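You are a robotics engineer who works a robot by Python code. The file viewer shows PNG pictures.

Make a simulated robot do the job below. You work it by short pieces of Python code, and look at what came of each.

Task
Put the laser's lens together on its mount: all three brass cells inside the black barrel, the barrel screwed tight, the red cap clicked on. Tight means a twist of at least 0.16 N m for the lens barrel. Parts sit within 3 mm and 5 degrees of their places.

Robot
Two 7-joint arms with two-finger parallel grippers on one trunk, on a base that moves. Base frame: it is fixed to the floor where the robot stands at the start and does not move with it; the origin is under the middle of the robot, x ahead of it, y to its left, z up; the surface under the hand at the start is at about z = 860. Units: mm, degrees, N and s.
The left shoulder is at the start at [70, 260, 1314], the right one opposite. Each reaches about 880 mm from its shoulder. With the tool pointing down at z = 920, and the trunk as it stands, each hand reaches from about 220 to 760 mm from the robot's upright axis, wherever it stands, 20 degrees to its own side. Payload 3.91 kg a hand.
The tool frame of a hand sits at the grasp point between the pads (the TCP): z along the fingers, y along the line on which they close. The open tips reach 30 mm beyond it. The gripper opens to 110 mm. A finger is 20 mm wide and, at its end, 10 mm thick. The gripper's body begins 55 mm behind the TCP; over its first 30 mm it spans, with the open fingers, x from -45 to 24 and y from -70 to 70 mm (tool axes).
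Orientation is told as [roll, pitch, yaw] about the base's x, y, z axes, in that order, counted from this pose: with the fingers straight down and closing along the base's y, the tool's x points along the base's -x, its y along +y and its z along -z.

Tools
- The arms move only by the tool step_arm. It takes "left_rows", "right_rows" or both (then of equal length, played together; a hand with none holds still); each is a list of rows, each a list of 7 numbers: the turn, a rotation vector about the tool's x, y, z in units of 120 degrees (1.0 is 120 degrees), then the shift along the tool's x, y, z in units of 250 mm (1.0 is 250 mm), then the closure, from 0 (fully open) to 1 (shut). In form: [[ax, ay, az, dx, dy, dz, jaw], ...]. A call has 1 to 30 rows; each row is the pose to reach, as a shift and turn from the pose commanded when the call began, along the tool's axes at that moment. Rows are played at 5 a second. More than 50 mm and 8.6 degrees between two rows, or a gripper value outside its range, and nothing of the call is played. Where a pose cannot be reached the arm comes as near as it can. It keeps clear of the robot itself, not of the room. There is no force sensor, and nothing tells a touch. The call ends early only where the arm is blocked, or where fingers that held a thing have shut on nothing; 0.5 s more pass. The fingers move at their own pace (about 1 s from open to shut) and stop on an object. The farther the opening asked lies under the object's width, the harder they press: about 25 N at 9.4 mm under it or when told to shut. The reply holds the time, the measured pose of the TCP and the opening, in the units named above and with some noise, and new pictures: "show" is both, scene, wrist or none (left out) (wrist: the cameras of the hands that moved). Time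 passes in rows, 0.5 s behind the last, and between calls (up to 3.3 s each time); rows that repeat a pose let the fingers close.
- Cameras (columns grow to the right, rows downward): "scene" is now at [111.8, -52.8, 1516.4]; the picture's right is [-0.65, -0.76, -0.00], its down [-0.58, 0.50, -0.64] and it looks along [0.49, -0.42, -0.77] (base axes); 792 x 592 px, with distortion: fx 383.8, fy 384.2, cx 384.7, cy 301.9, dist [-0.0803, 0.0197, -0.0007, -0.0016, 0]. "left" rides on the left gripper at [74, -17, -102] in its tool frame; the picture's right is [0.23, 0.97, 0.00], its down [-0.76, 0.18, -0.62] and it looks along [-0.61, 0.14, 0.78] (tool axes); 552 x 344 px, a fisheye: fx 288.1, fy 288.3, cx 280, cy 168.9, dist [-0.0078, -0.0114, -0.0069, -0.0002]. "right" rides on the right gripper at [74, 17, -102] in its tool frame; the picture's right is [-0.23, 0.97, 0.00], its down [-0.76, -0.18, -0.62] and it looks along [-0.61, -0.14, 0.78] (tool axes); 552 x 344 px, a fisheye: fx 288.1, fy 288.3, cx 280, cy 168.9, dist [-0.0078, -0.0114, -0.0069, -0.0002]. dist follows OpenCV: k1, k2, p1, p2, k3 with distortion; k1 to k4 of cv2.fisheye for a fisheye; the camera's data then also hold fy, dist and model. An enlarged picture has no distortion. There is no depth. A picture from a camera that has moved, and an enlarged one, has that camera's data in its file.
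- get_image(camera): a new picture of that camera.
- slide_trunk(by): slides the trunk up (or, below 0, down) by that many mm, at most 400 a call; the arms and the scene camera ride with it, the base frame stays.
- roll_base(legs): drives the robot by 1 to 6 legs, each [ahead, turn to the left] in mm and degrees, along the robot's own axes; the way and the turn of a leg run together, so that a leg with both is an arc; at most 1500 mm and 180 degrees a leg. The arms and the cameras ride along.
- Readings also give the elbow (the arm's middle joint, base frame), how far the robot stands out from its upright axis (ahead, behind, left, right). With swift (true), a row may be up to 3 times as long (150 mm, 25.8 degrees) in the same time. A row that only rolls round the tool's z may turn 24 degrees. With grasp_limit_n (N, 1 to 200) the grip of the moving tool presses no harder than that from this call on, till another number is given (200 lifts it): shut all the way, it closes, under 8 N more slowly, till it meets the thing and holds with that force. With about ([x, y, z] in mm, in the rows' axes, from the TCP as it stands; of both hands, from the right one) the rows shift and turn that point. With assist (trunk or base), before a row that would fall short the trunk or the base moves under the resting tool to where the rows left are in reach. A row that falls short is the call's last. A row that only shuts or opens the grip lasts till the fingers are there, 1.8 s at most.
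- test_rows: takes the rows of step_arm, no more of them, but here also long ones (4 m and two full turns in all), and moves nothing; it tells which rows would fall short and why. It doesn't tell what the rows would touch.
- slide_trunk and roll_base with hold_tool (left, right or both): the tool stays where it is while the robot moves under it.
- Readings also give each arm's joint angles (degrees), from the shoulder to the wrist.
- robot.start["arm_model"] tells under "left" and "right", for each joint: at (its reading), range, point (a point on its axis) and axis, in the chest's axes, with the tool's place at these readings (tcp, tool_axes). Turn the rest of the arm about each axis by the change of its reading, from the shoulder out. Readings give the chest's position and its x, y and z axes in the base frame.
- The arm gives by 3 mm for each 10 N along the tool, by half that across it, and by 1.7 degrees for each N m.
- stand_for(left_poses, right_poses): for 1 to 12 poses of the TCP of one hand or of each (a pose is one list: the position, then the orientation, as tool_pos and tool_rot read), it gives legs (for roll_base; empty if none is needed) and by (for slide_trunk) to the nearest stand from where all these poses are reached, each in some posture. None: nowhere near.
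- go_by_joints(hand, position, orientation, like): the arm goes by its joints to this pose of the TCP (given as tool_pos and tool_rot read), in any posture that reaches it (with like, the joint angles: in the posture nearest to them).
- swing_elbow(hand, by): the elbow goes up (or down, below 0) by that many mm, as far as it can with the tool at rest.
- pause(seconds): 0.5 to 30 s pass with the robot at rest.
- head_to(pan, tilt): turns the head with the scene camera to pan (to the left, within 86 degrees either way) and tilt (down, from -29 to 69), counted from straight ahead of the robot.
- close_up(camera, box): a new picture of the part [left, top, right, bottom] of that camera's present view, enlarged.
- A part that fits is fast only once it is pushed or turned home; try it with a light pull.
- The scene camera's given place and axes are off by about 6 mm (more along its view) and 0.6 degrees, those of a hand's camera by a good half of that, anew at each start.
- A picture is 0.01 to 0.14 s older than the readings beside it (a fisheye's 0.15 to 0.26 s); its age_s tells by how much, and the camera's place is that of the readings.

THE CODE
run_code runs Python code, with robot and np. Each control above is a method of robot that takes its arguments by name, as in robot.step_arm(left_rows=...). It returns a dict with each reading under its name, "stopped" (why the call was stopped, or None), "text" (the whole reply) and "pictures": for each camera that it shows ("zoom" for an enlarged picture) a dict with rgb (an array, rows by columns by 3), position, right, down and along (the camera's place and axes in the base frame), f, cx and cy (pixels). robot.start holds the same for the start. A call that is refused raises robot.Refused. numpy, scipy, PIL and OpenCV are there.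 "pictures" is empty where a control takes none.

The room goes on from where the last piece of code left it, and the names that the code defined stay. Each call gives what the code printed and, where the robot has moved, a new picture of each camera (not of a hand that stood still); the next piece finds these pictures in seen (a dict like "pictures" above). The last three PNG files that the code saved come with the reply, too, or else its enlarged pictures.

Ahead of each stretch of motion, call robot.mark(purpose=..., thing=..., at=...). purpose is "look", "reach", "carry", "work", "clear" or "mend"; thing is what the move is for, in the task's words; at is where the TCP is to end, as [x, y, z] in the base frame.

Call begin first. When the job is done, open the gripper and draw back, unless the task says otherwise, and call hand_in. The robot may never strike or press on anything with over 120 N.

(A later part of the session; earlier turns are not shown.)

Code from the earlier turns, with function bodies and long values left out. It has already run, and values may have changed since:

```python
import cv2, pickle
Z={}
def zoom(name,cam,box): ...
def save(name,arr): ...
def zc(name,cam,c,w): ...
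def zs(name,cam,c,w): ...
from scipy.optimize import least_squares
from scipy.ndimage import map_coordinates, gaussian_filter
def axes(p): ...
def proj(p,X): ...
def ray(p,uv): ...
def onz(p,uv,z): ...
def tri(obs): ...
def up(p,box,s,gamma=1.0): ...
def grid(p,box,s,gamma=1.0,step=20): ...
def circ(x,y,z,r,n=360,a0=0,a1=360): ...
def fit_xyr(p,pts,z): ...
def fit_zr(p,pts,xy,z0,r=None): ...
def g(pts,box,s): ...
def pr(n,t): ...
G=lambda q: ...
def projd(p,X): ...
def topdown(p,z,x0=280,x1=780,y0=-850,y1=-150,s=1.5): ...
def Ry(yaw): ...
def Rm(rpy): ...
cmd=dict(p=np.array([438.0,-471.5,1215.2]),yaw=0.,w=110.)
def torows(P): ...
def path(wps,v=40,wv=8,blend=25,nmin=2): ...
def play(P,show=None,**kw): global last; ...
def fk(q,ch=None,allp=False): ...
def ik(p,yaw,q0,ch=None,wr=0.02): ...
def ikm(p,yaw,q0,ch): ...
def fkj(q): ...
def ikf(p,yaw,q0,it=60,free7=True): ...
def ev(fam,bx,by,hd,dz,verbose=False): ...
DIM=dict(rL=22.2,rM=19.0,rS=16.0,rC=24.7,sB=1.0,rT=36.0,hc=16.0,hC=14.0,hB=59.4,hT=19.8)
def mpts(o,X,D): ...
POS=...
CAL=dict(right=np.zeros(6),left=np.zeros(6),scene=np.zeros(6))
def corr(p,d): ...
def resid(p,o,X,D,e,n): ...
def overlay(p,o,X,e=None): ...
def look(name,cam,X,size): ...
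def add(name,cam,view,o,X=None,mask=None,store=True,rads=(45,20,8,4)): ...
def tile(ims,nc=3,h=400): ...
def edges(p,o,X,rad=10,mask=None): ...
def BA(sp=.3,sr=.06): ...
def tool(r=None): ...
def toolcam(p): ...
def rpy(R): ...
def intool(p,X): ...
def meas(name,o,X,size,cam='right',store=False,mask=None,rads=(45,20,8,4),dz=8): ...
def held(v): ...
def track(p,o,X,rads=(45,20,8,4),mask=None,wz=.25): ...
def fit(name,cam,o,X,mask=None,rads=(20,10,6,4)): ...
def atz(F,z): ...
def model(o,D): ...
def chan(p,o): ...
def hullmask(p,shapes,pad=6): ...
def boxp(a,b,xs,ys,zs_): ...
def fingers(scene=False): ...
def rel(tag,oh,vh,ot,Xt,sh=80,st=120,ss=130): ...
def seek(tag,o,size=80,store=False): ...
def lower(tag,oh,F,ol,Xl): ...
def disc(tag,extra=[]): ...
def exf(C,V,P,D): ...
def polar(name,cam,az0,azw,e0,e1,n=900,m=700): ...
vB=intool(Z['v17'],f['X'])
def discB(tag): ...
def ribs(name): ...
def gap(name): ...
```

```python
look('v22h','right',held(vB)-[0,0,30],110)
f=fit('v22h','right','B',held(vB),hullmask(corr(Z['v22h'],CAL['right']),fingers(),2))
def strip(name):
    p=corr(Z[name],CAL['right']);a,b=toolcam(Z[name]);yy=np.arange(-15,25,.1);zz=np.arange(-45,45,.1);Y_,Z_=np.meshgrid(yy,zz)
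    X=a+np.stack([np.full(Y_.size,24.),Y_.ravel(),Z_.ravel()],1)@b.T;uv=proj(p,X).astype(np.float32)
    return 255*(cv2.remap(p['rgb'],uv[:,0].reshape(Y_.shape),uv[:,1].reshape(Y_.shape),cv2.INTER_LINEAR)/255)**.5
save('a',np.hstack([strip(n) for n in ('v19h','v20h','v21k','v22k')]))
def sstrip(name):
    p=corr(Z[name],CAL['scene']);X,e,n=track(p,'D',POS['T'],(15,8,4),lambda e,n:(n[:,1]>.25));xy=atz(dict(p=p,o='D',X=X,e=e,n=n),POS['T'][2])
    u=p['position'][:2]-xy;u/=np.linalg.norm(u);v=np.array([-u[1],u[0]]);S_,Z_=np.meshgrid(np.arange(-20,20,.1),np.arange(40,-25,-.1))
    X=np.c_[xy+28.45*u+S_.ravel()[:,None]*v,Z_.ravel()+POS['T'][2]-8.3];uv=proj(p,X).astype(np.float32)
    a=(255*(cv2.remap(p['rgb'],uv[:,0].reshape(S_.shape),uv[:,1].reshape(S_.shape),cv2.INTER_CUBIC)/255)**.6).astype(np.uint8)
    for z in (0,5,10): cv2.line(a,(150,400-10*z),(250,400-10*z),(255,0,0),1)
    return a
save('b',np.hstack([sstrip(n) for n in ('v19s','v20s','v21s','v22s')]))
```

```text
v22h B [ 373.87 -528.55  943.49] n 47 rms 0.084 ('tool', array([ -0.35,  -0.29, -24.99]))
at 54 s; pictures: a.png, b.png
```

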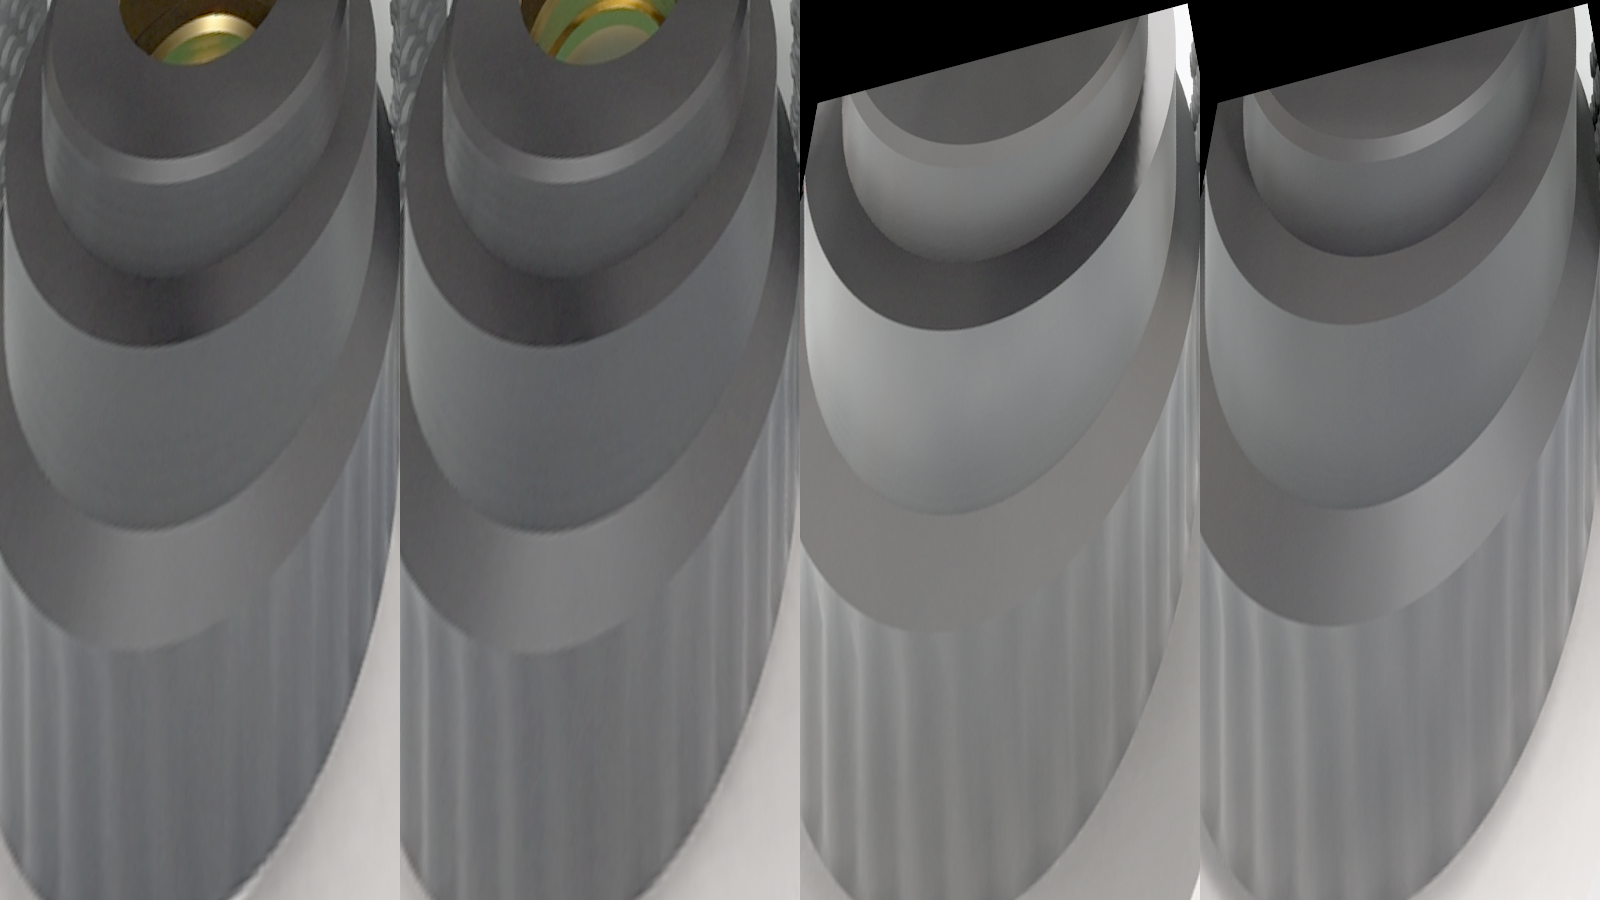

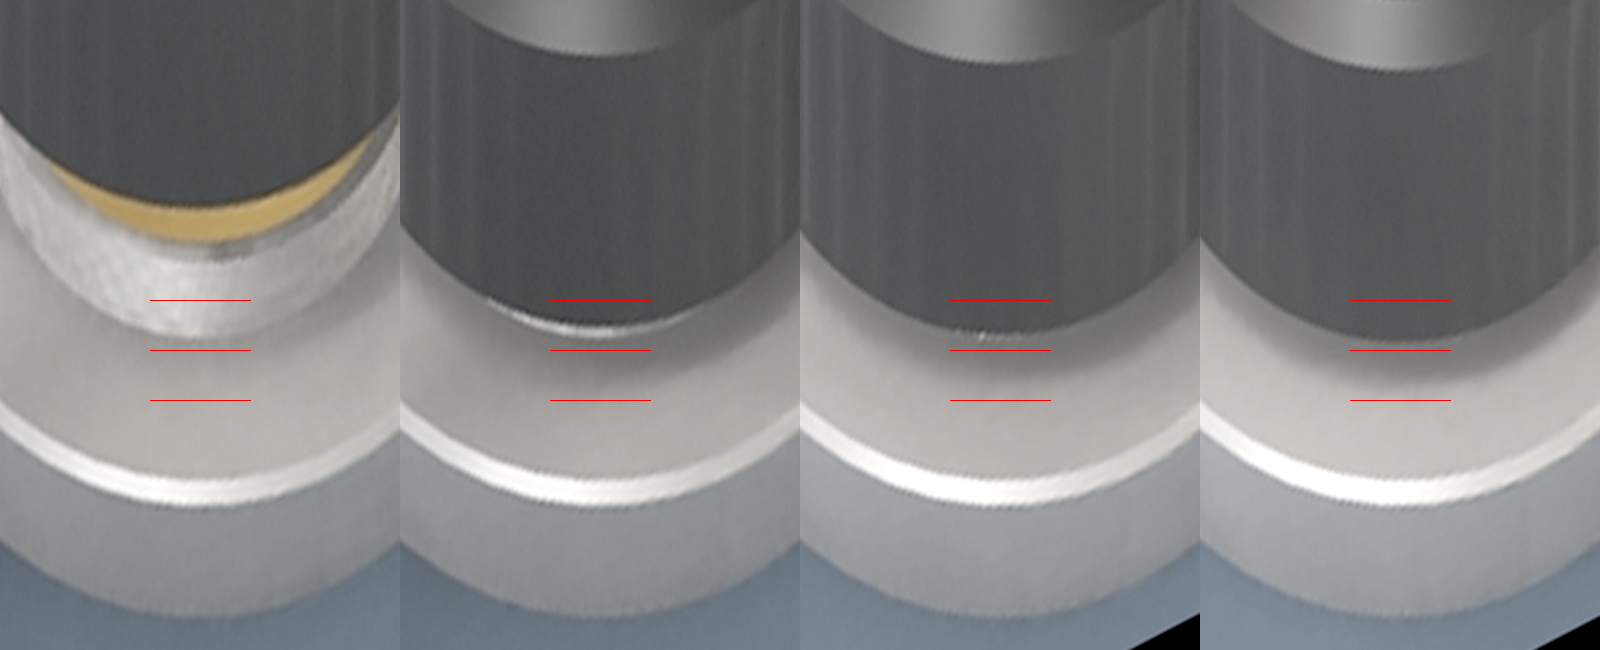

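```python
XY=[372.3,-528.2]
def regrip(z,yaw=280,F=16):
    y0=cmd['yaw'];robot.mark(purpose='work',thing='black barrel',at=[*XY,z])
    play([[*XY,cmd['p'][2],y0,68]])
    play(list(path([[*XY,z,yaw,68]],wv=23))+[[*XY,z,yaw,68]]+[[*XY,z,yaw,0]],grasp_limit_n=F)
def state(tag):
    zoom(tag+'k','right',[220,55,340,175]);look(tag+'s','scene',POS['T']+[0,0,15],110);a,b=toolcam(Z[tag+'k'])
    print(tag,'gap',gap(tag+'s'),'tool',a,rpy(b),'lag %.2f'%((rpy(b)[2]-cmd['yaw']+180)%360-180))
regrip(920);state('v23')
play(path([[*XY,918.8,160,0]],wv=18));state('v24')
save('b',cv2.resize(np.vstack([ribs(n) for n in ('v23k','v24k')]),None,fx=2,fy=2))
```

```text
cmd [ 372.3 -528.2  917.7  -48.    68. ] | pos [371.6, -528.2, 918.1] rot [0.0, -0.1, -47.8] w 68.5 | q [78.7, 76.9, -104.8, 105.5, -65.5, -9.2, 164.7] stopped None
cmd [ 372.3 -528.2  920.   280.     0. ] | pos [371.7, -528.5, 920.7] rot [0.1, 0.1, -80.0] w 56.6 | q [89.9, 75.8, -118.9, 106.1, -61.9, -7.8, -161.8] stopped None
v23 gap 5.84 tool [ 372.59 -527.95  920.12] [  0.    -0.02 -79.95] lag 0.05
cmd [ 372.3 -528.2  918.8  160.     0. ] | pos [371.4, -528.0, 920.2] rot [0.1, 0.0, 159.8] w 56.8 | q [85.4, 76.2, -113.0, 105.8, -63.7, -8.4, -41.9] stopped None
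v24 gap 5.31 tool [ 372.31 -527.68  919.76] [ -0.01  -0.05 159.81] lag -0.19
at 62 s; pictures: scene, right, b.png
```

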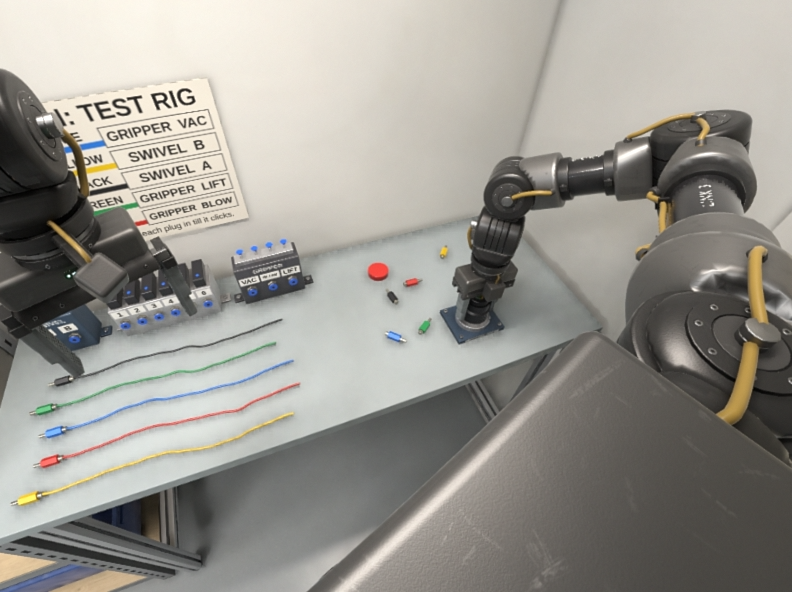

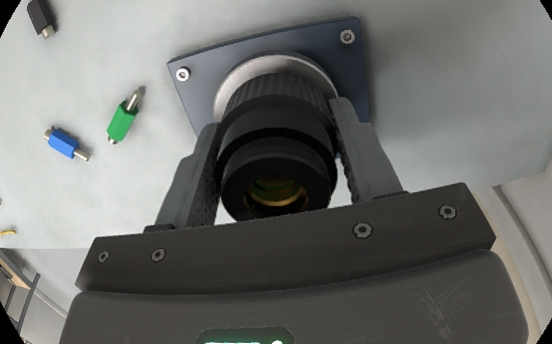

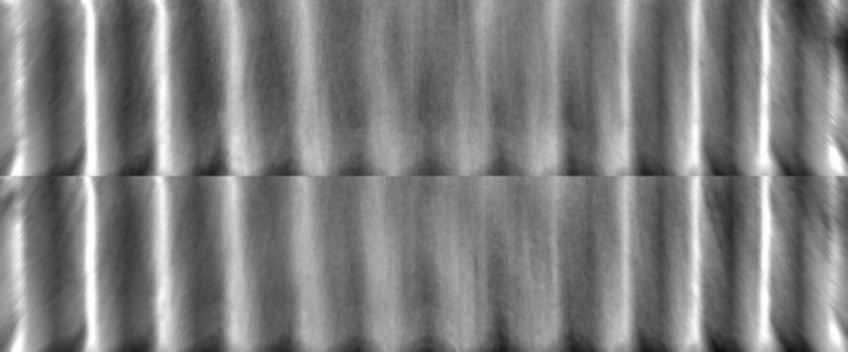

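```python
play(path([[*XY,918.0,-48,0]],wv=18));state('v25')
save('b',cv2.resize(np.vstack([ribs(n) for n in ('v24k','v25k')]),None,fx=2,fy=2))
```

```text
cmd [ 372.3 -528.2  918.   -48.     0. ] | pos [372.5, -529.3, 919.2] rot [0.0, 0.1, -48.2] w 56.8 | q [77.3, 76.8, -102.6, 105.4, -66.4, -9.2, 165.1] stopped None
v25 gap 4.45 tool [ 373.07 -527.61  918.81] [  0.04  -0.09 -48.24] lag -0.24
at 66 s; pictures: scene, right, b.png
```

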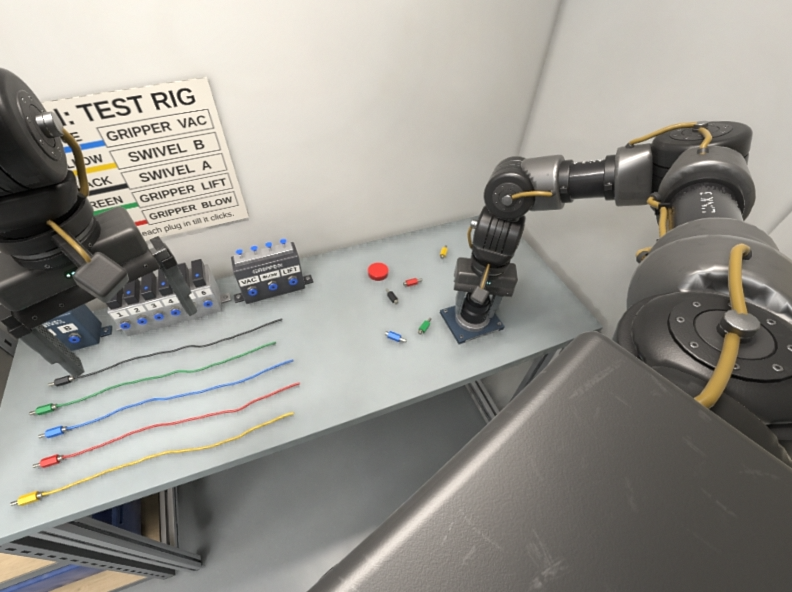

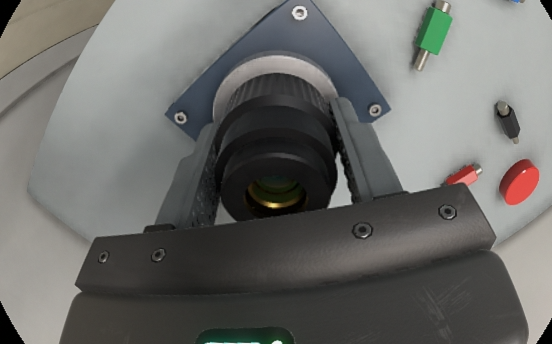

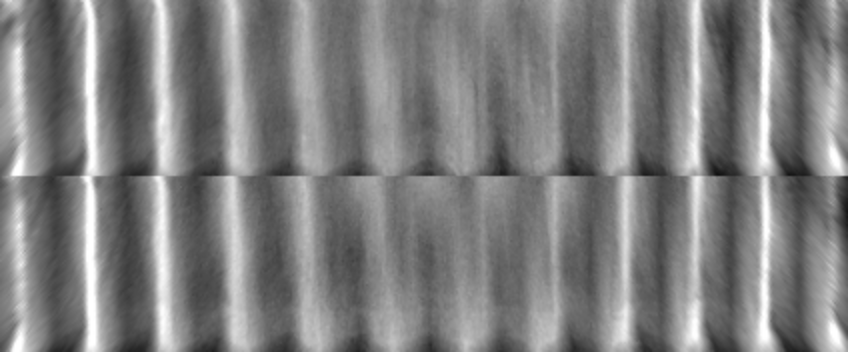

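```python
def state(tag):
    zoom(tag+'k','right',[220,55,340,175]);look(tag+'s','scene',POS['T']+[0,0,15],110);a,b=toolcam(Z[tag+'k'])
    g_=gap(tag+'s');lag=(rpy(b)[2]-cmd['yaw']+180)%360-180
    print(tag,'gap',g_,'tool',a,rpy(b),'lag %.2f'%lag);return g_,lag
def stroke(tag,z):
    regrip(z);g0,_=state(tag+'a');T_=[tag+'a']
    r=play(path([[*XY,z-1.2,116,0]],wv=18));g1,l=state(tag+'b');T_.append(tag+'b')
    if not r['stopped'] and g0-g1>.5 and l<.5:
        play(path([[*XY,z-1.9,-48,0]],wv=18));state(tag+'c');T_.append(tag+'c')
    save('b',cv2.resize(np.vstack([ribs(n+'k') for n in T_]),None,fx=2,fy=2));save('a',np.hstack([sstrip(n+'s') for n in T_]))
stroke('v26',919)
```

```text
cmd [ 372.3 -528.2  918.   -48.    68. ] | pos [372.5, -528.2, 917.3] rot [0.2, 0.0, -48.1] w 67.4 | q [77.1, 76.8, -102.7, 105.2, -66.2, -9.2, 164.8] stopped None
cmd [ 372.3 -528.2  919.   280.     0. ] | pos [372.2, -529.1, 918.9] rot [0.2, 0.0, -80.0] w 56.1 | q [90.9, 75.5, -120.7, 105.9, -61.1, -7.6, -161.6] stopped None
v26a gap 4.46 tool [ 372.12 -527.87  919.04] [  0.01  -0.03 -80.02] lag -0.02
cmd [ 372.3 -528.2  917.8  116.     0. ] | pos [372.1, -528.5, 917.4] rot [0.1, -0.1, 115.8] w 56.1 | q [83.8, 76.3, -111.0, 105.7, -64.2, -8.5, 2.1] stopped None
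v26b gap 3.76 tool [ 371.9  -527.89  918.35] [ -0.     0.04 115.63] lag -0.37
cmd [ 372.3 -528.2  917.1  -48.     0. ] | pos [373.4, -528.0, 915.9] rot [0.1, -0.1, -48.0] w 56.1 | q [77.1, 76.8, -102.7, 105.4, -66.2, -9.3, 165.0] stopped None
v26c gap 0.68 tool [ 373.29 -527.18  916.77] [  0.04  -0.06 -48.1 ] lag -0.10
at 77 s; pictures: scene, b.png, a.png
```

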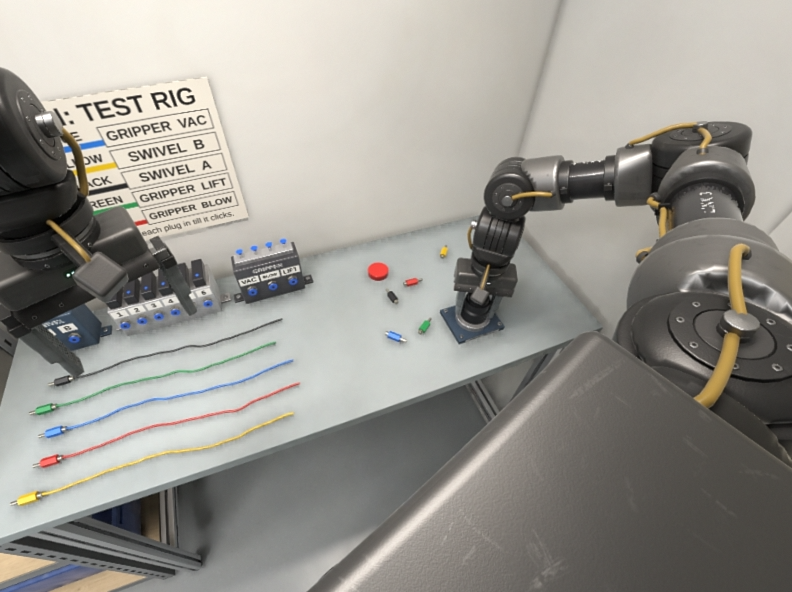

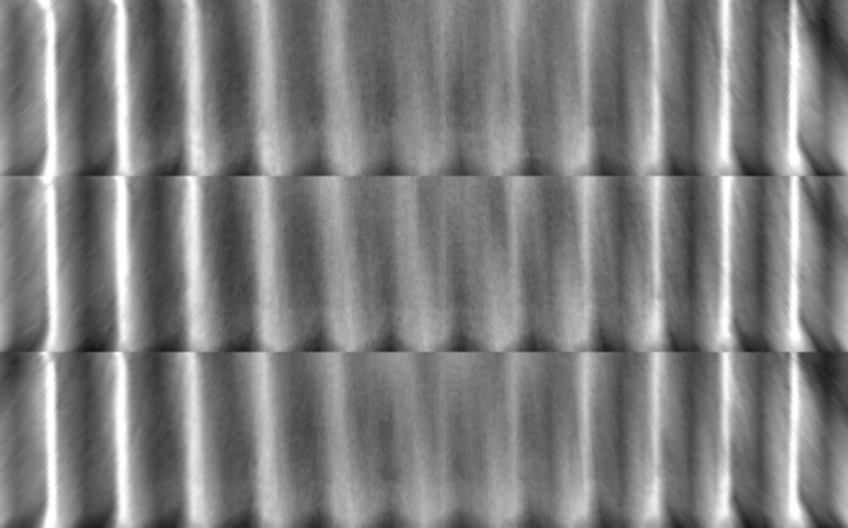

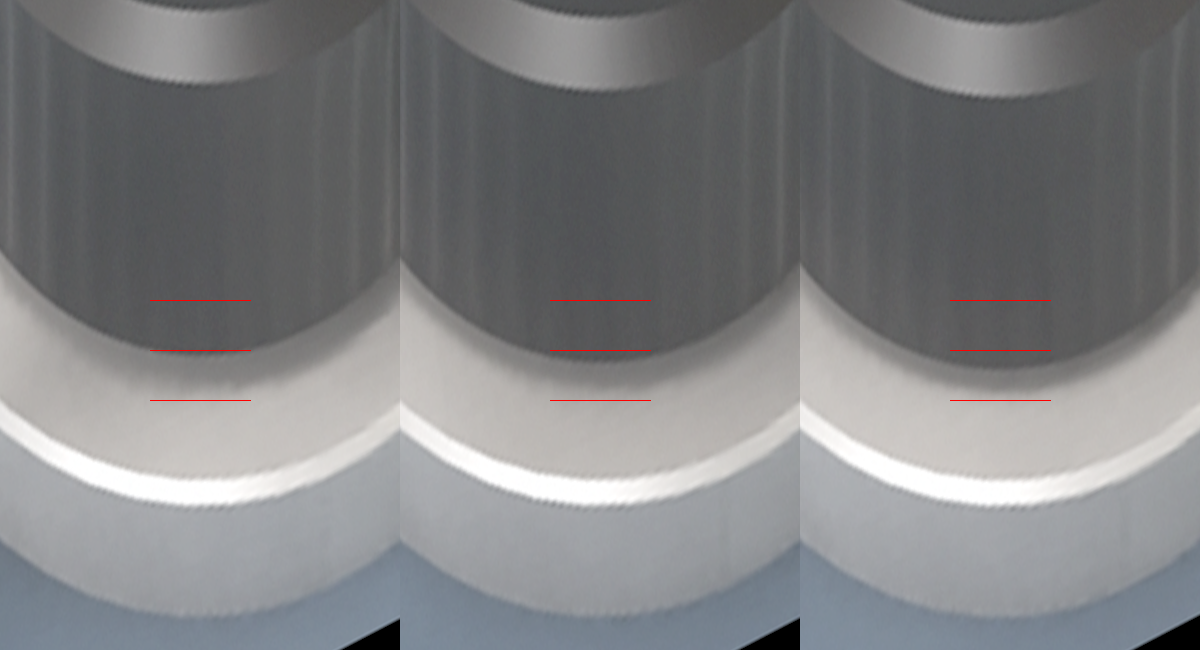

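```python
def gap(name):
    s=sstrip(name).astype(float).mean(2)[:,185:215].mean(1);gd=np.gradient(gaussian_filter(s,1.5));j=40+gd[40:170].argmin()
    j=j+.5*(gd[j-1]-gd[j+1])/(gd[j-1]-2*gd[j]+gd[j+1]);return round(40-j/10-27.15,2)
print([gap(n) for n in ('v20s','v21s','v22s','v24s','v25s','v26as','v26bs','v26cs')])
stroke('v27',917.6)
```

```text
[np.float64(7.34), np.float64(6.58), np.float64(5.9), np.float64(5.45), np.float64(4.58), np.float64(4.58), np.float64(3.89), np.float64(3.23)]
cmd [ 372.3 -528.2  917.1  -48.    68. ] | pos [373.6, -528.4, 915.6] rot [0.1, 0.0, -48.2] w 68.0 | q [77.1, 76.8, -102.7, 105.3, -66.2, -9.3, 165.0] stopped None
cmd [ 372.3 -528.2  917.6  280.     0. ] | pos [373.3, -528.2, 916.0] rot [-0.1, 0.0, -79.8] w 56.3 | q [90.1, 75.4, -119.8, 105.6, -61.3, -7.6, -161.9] stopped None
v27a gap 3.22 tool [ 372.59 -527.04  917.81] [ -0.15   0.03 -79.82] lag 0.18
cmd [ 372.3 -528.2  916.4  116.     0. ] | pos [372.9, -527.9, 916.8] rot [-0.2, -0.1, 115.9] w 56.3 | q [85.5, 76.1, -113.9, 105.6, -62.8, -8.3, 1.8] stopped None
v27b gap 2.53 tool [ 372.61 -527.44  915.94] [ -0.16  -0.15 115.86] lag -0.14
cmd [ 372.3 -528.2  915.7  -48.     0. ] | pos [372.8, -527.8, 915.8] rot [-0.2, -0.2, -48.1] w 56.3 | q [79.3, 76.4, -105.8, 105.3, -65.3, -9.2, 165.3] stopped None
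v27c gap 1.84 tool [ 373.   -527.86  915.51] [ -0.21  -0.27 -47.94] lag 0.06
at 88 s; pictures: scene, b.png, a.png
```

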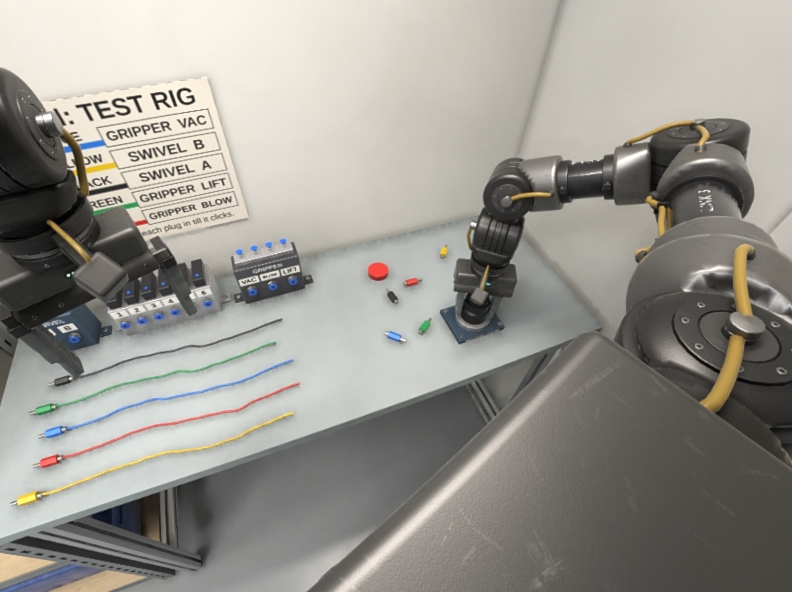

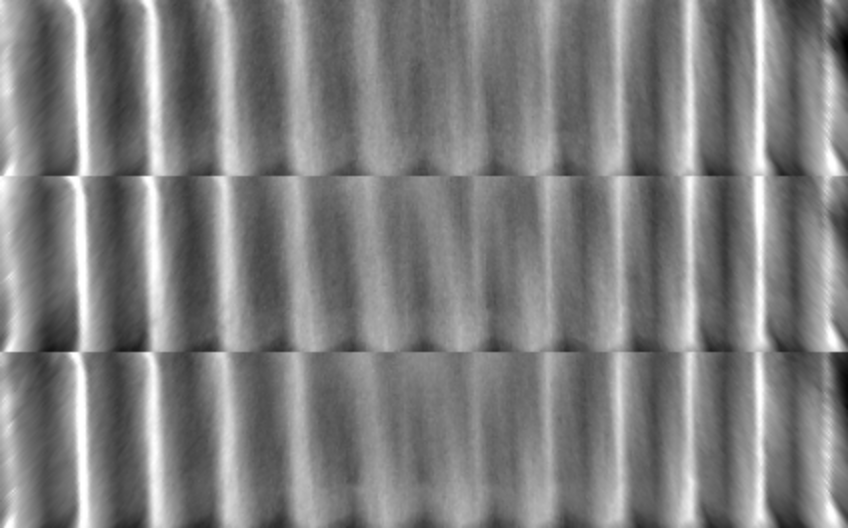

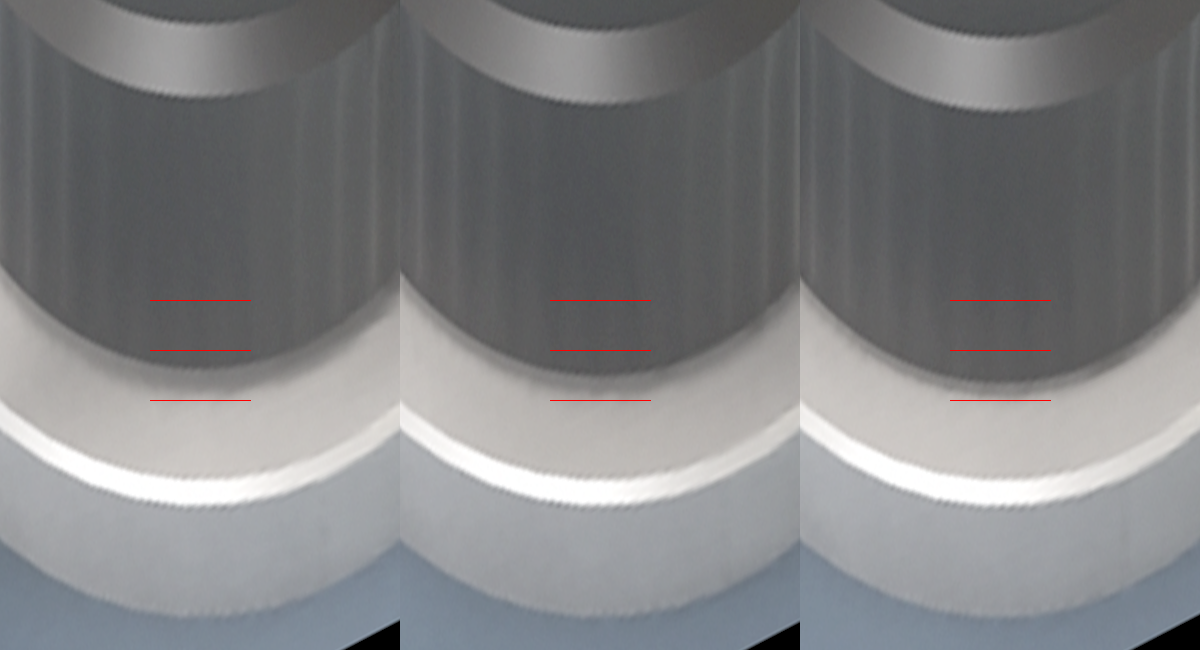

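```python
regrip(916.2);state('v28a')
play(path([[*XY,915.2,130,0]],wv=12));state('v28b')
T_=['v28a','v28b'];save('b',cv2.resize(np.vstack([ribs(n+'k') for n in T_]),None,fx=2,fy=2));save('a',np.hstack([sstrip(n+'s') for n in T_]))
```

```text
cmd [ 372.3 -528.2  915.7  -48.    68. ] | pos [372.2, -527.6, 914.1] rot [-0.2, 0.0, -48.2] w 68.6 | q [79.1, 76.4, -105.9, 105.4, -65.2, -9.4, 165.4] stopped None
cmd [ 372.3 -528.2  916.2  280.     0. ] | pos [372.8, -527.2, 915.2] rot [0.0, -0.1, -79.9] w 56.4 | q [90.0, 75.4, -119.9, 105.8, -61.1, -8.0, -161.7] stopped None
v28a gap 1.86 tool [ 372.79 -528.58  915.08] [ -0.05  -0.13 -79.84] lag 0.16
cmd [ 372.3 -528.2  915.2  130.     0. ] | pos [372.7, -528.9, 914.8] rot [0.0, -0.2, 130.3] w 56.7 | q [85.5, 75.8, -114.2, 105.3, -62.6, -8.2, -12.8] stopped None
v28b gap 1.29 tool [ 372.73 -528.75  914.39] [  0.03  -0.16 130.43] lag 0.43
at 97 s; pictures: scene, right, b.png, a.png
```

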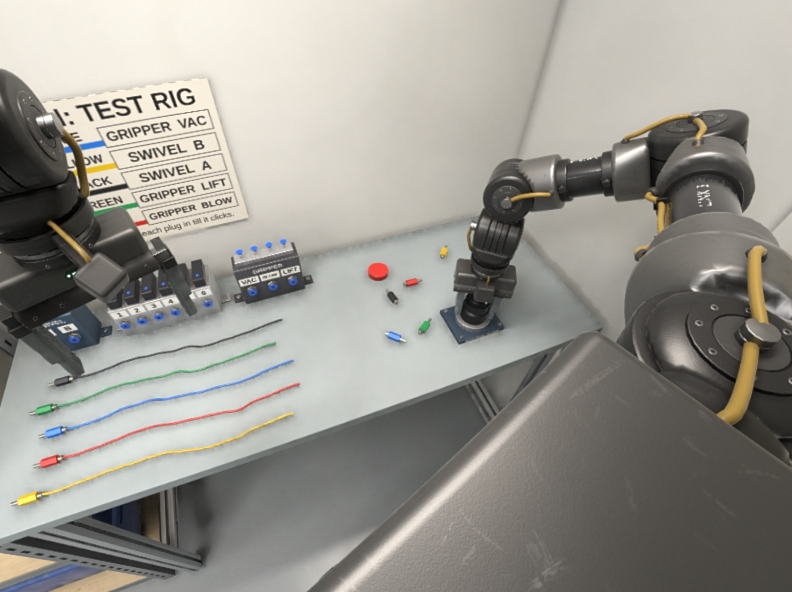

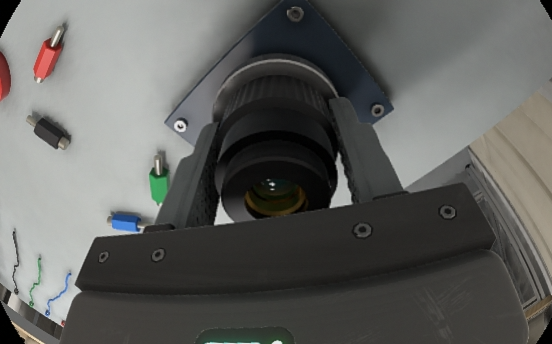

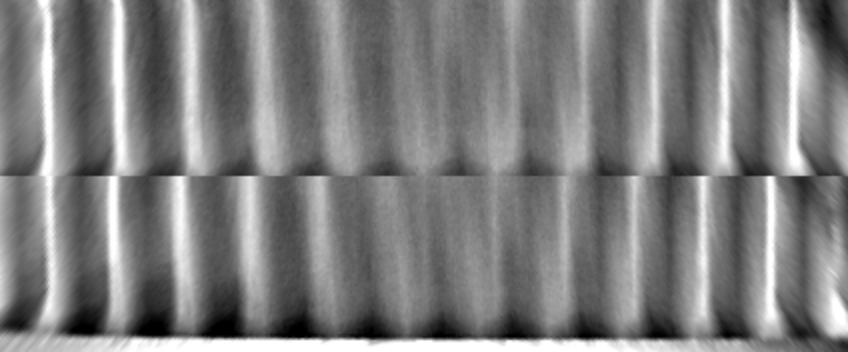

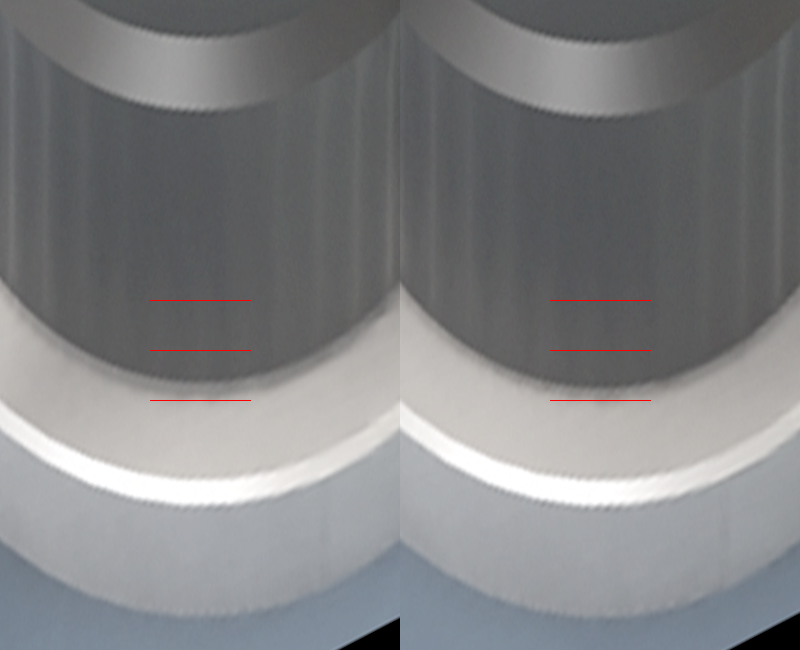

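```python
def sribs(name):
    p=corr(Z[name],CAL['scene']);X,e,n=track(p,'D',POS['T'],(15,8,4),lambda e,n:(n[:,1]>.25));xy=atz(dict(p=p,o='D',X=X,e=e,n=n),POS['T'][2])
    t=np.radians(119+np.arange(-55,55,.25));zz=np.arange(24,4,-.25);T_,Z_=np.meshgrid(t,zz)
    X=np.stack([xy[0]+28.45*np.cos(T_).ravel(),xy[1]+28.45*np.sin(T_).ravel(),Z_.ravel()+POS['T'][2]-8.3],1);uv=proj(p,X).astype(np.float32)
    im=cv2.remap(p['rgb'].astype(np.float32).mean(2),uv[:,0].reshape(T_.shape),uv[:,1].reshape(T_.shape),cv2.INTER_LINEAR)
    im=gaussian_filter(im,(4,1));im=im/gaussian_filter(im,20);return np.clip(128+600*(im-1),0,255)
play(path([[*XY,915.2,117,0]],wv=4),grasp_limit_n=24);state('v28c')
T_=['v28a','v28b','v28c'];save('b',cv2.resize(np.vstack([ribs(n+'k') for n in T_]),None,fx=2,fy=2));save('a',cv2.resize(np.vstack([sribs(n+'s') for n in T_]),None,fx=2,fy=2))
```

```text
cmd [ 372.3 -528.2  915.2  117.     0. ] | pos [372.4, -528.7, 914.6] rot [0.0, -0.1, 118.2] w 56.0 | q [84.4, 76.0, -112.8, 105.2, -62.9, -8.3, -0.7] stopped None
v28c gap 1.31 tool [ 372.34 -528.86  913.81] [  0.01  -0.32 118.22] lag 1.22
at 98 s; pictures: scene, right, b.png, a.png
```

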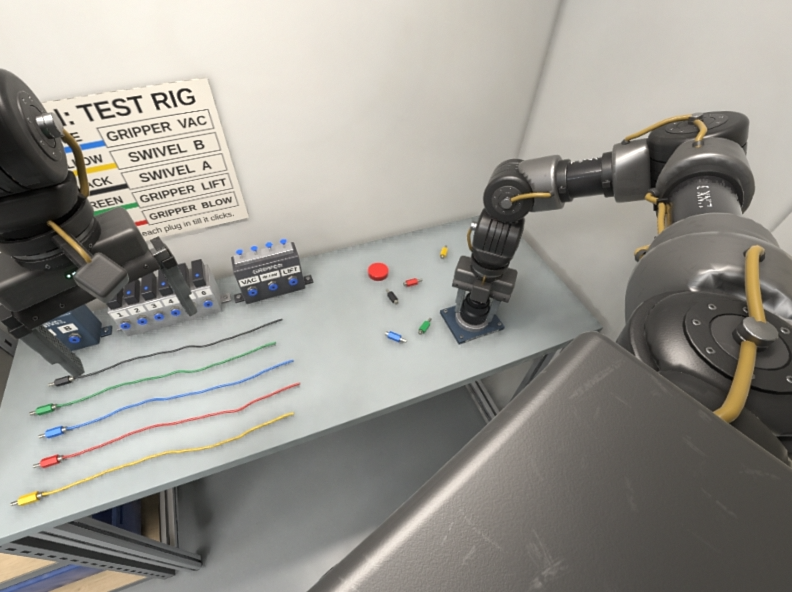

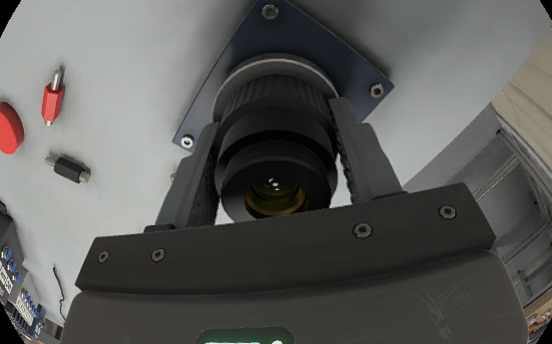

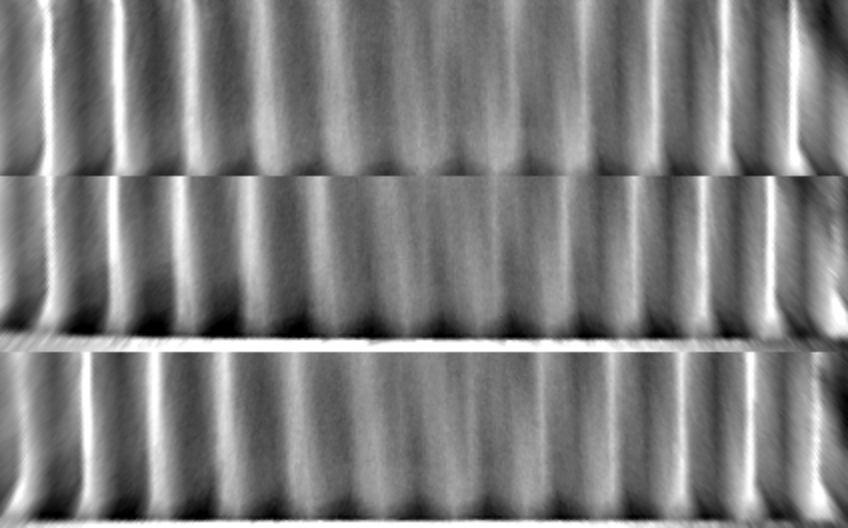

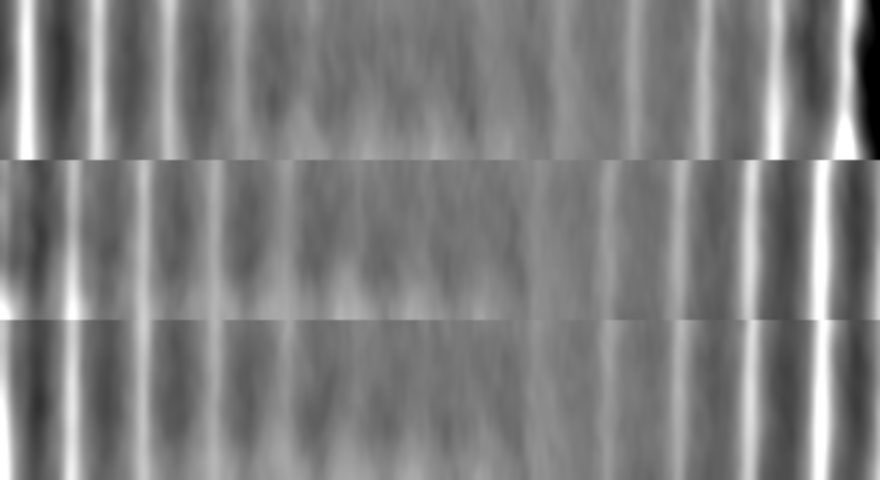

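```python
robot.mark(purpose='clear',thing='black barrel',at=[*XY,915.2])
play([[*XY,915.2,117,72]])
robot.mark(purpose='reach',thing='red cap',at=[610.8,-463,891])
P=path([[*XY,998,117,72],[610.8,-463,960,110,68],[610.8,-463,915,110,68]],blend=27)
t=robot.test_rows(right_rows=torows(P))['text'];print(len(P),t)
if 'every row' in t:
    play(P);f=seek('v29','C',85,store=True);print(f['d'])
    look('v29s','scene',POS['T']+[0,0,20],110);print(gap('v29s'));save('b',255*(Z['v29s']['rgb']/255)**.7)
```

```text
cmd [ 372.3 -528.2  915.2  117.    72. ] | pos [373.1, -528.2, 913.9] rot [-0.1, -0.2, 117.3] w 72.1 | q [84.3, 76.0, -112.8, 105.1, -62.9, -8.3, 0.1] stopped None
12 every row is in reach
cmd [ 610.8 -463.   915.   110.    68. ] | pos [611.5, -463.5, 915.7] rot [0.1, 0.1, 109.9] w 68.9 | q [82.9, 36.4, -110.4, 49.3, -67.4, 11.2, -3.9] stopped None
v29 C [ 609.83 -463.19  872.04] n 113 rms 0.067 ('tool', array([-0.29,  0.62, 42.36]))
tool [ 610.51 -463.19  914.39] [  0.03   0.08 109.99]
[ -0.68   0.   -42.36]
1.27
at 102 s; pictures: scene, right, a.png, b.png
```

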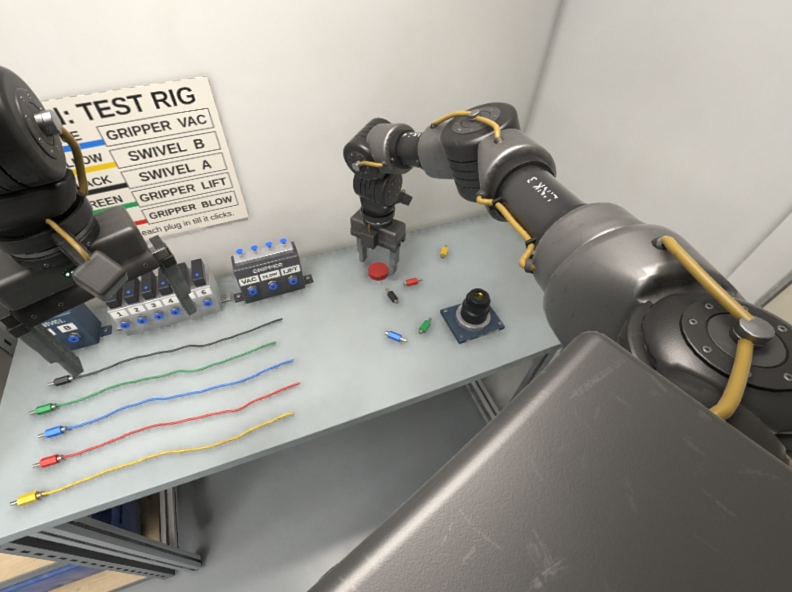

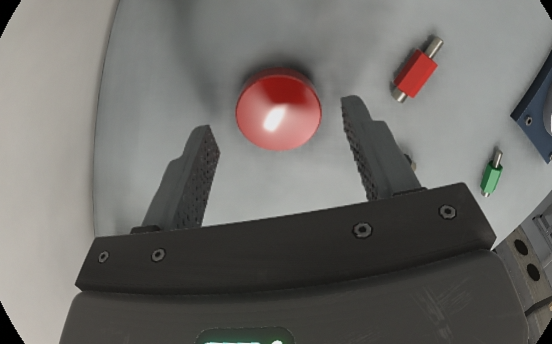

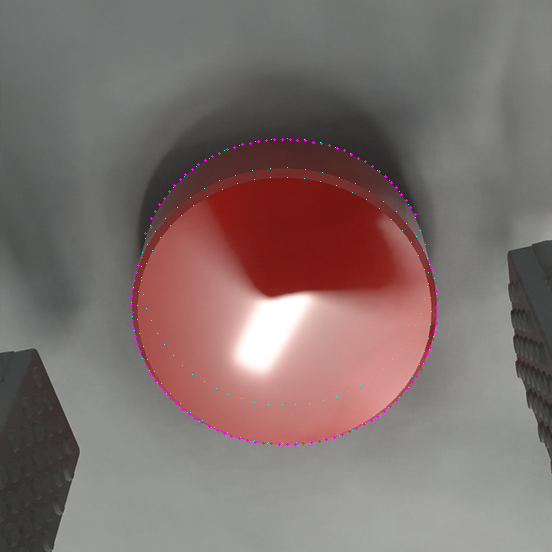

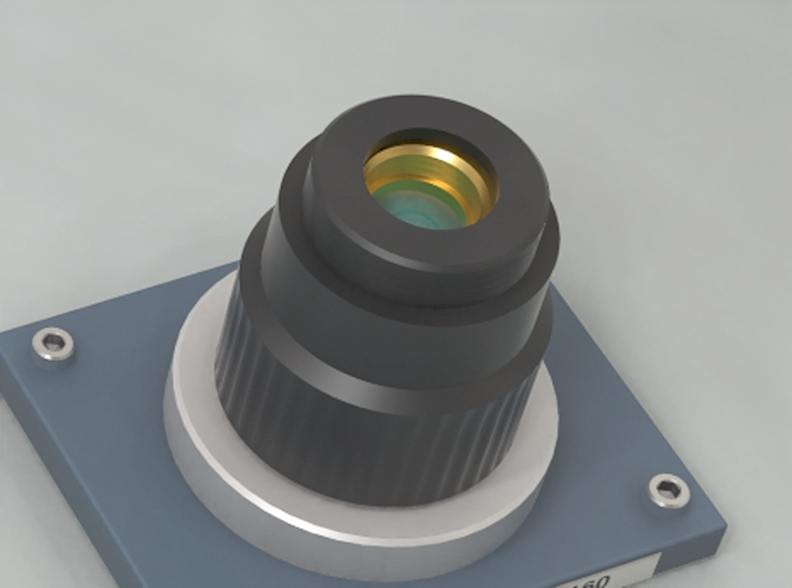

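```python
play(list(path([[610.1,-463.1,892,110,61]],v=15))+[[610.1,-463.1,892,110,0]],grasp_limit_n=25)
f=seek('v30','C',85);vC=intool(Z['v30'],f['X'])
```

```text
cmd [ 610.1 -463.1  892.   110.     0. ] | pos [610.7, -463.9, 891.1] rot [0.2, 0.0, 109.9] w 48.1 | q [80.3, 35.0, -110.8, 45.8, -65.2, 12.0, -5.0] stopped None
v30 C [ 609.86 -463.74  871.65] n 81 rms 0.071 ('tool', array([ 0.21, -0.18, 19.  ]))
tool [ 609.67 -463.61  890.64] [  0.11  -0.06 109.92]
at 104 s; pictures: scene, right, a.png
```

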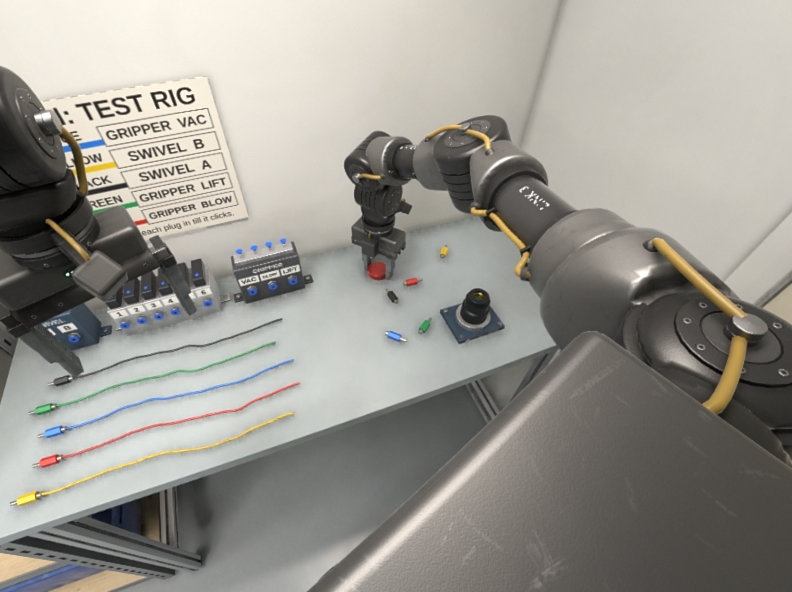

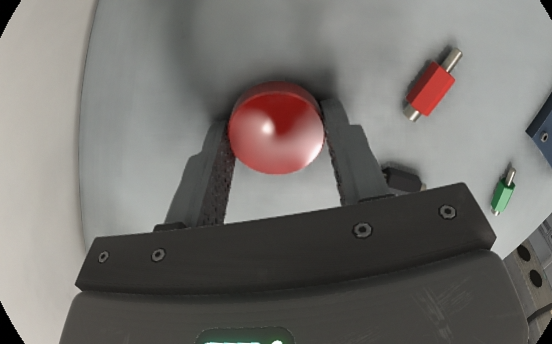

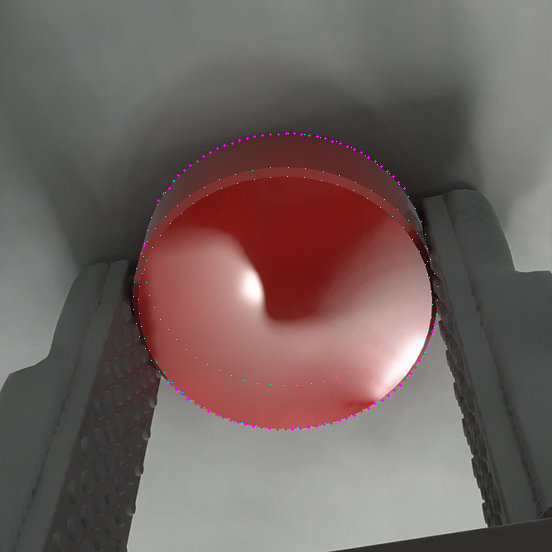

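```python
robot.mark(purpose='carry',thing='red cap',at=[372.4,-528.1,962])
P=path([[610.1,-463.1,975,110,0],[372.4,-528.1,1000,110,0],[372.4,-528.1,977,110,0]],blend=28)
t=robot.test_rows(right_rows=torows(P))['text'];print(len(P),t)
if 'every row' in t:
    play(P);POS['B2']=POS['T']+[-.4,0,52.2];STACK=[mpts('B',POS['B2'],DIM)]
    F=rel('v31','C',vC,'D',POS['T'],sh=85,ss=150)
    c=lower('v31','C',F,'B',F[0]['X']+[0,0,52.2]);save('b',c['im'])
```

```text
11 every row is in reach
cmd [ 372.4 -528.1  977.   110.     0. ] | pos [373.5, -529.2, 976.6] rot [0.2, 0.0, 109.9] w 48.1 | q [93.7, 78.9, -110.3, 110.3, -74.2, -5.0, 10.5] stopped None
v31h C [ 373.62 -530.35  959.21] n 78 rms 0.108 ('tool', array([ 0.98,  0.04, 18.  ]))
v31t D [ 372.51 -527.19  886.25] n 58 rms 0.133 ('tool', array([-2.22, -0.2 , 90.97]))
v31s C [ 371.13 -526.04  960.26] n 78 rms 0.110 
v31s D [ 372.25 -527.44  887.72] n 77 rms 0.050 
dz 72.0 target-held: hand [-1.09  2.93] scene [ 0.8  -0.86]
dz 73.0 target-held: hand [-1.11  3.11] scene [ 1.25 -1.69]
dz 74.0 target-held: hand [-1.13  3.29] scene [ 1.7  -2.52]
v31h B [ 372.77 -527.91  942.32] n 54 rms 0.028 ('tool', array([-1.57, -0.05, 34.9 ]))
lower - held (hand) [-0.91  3.23]
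at 107 s; pictures: scene, right, a.png, b.png
```

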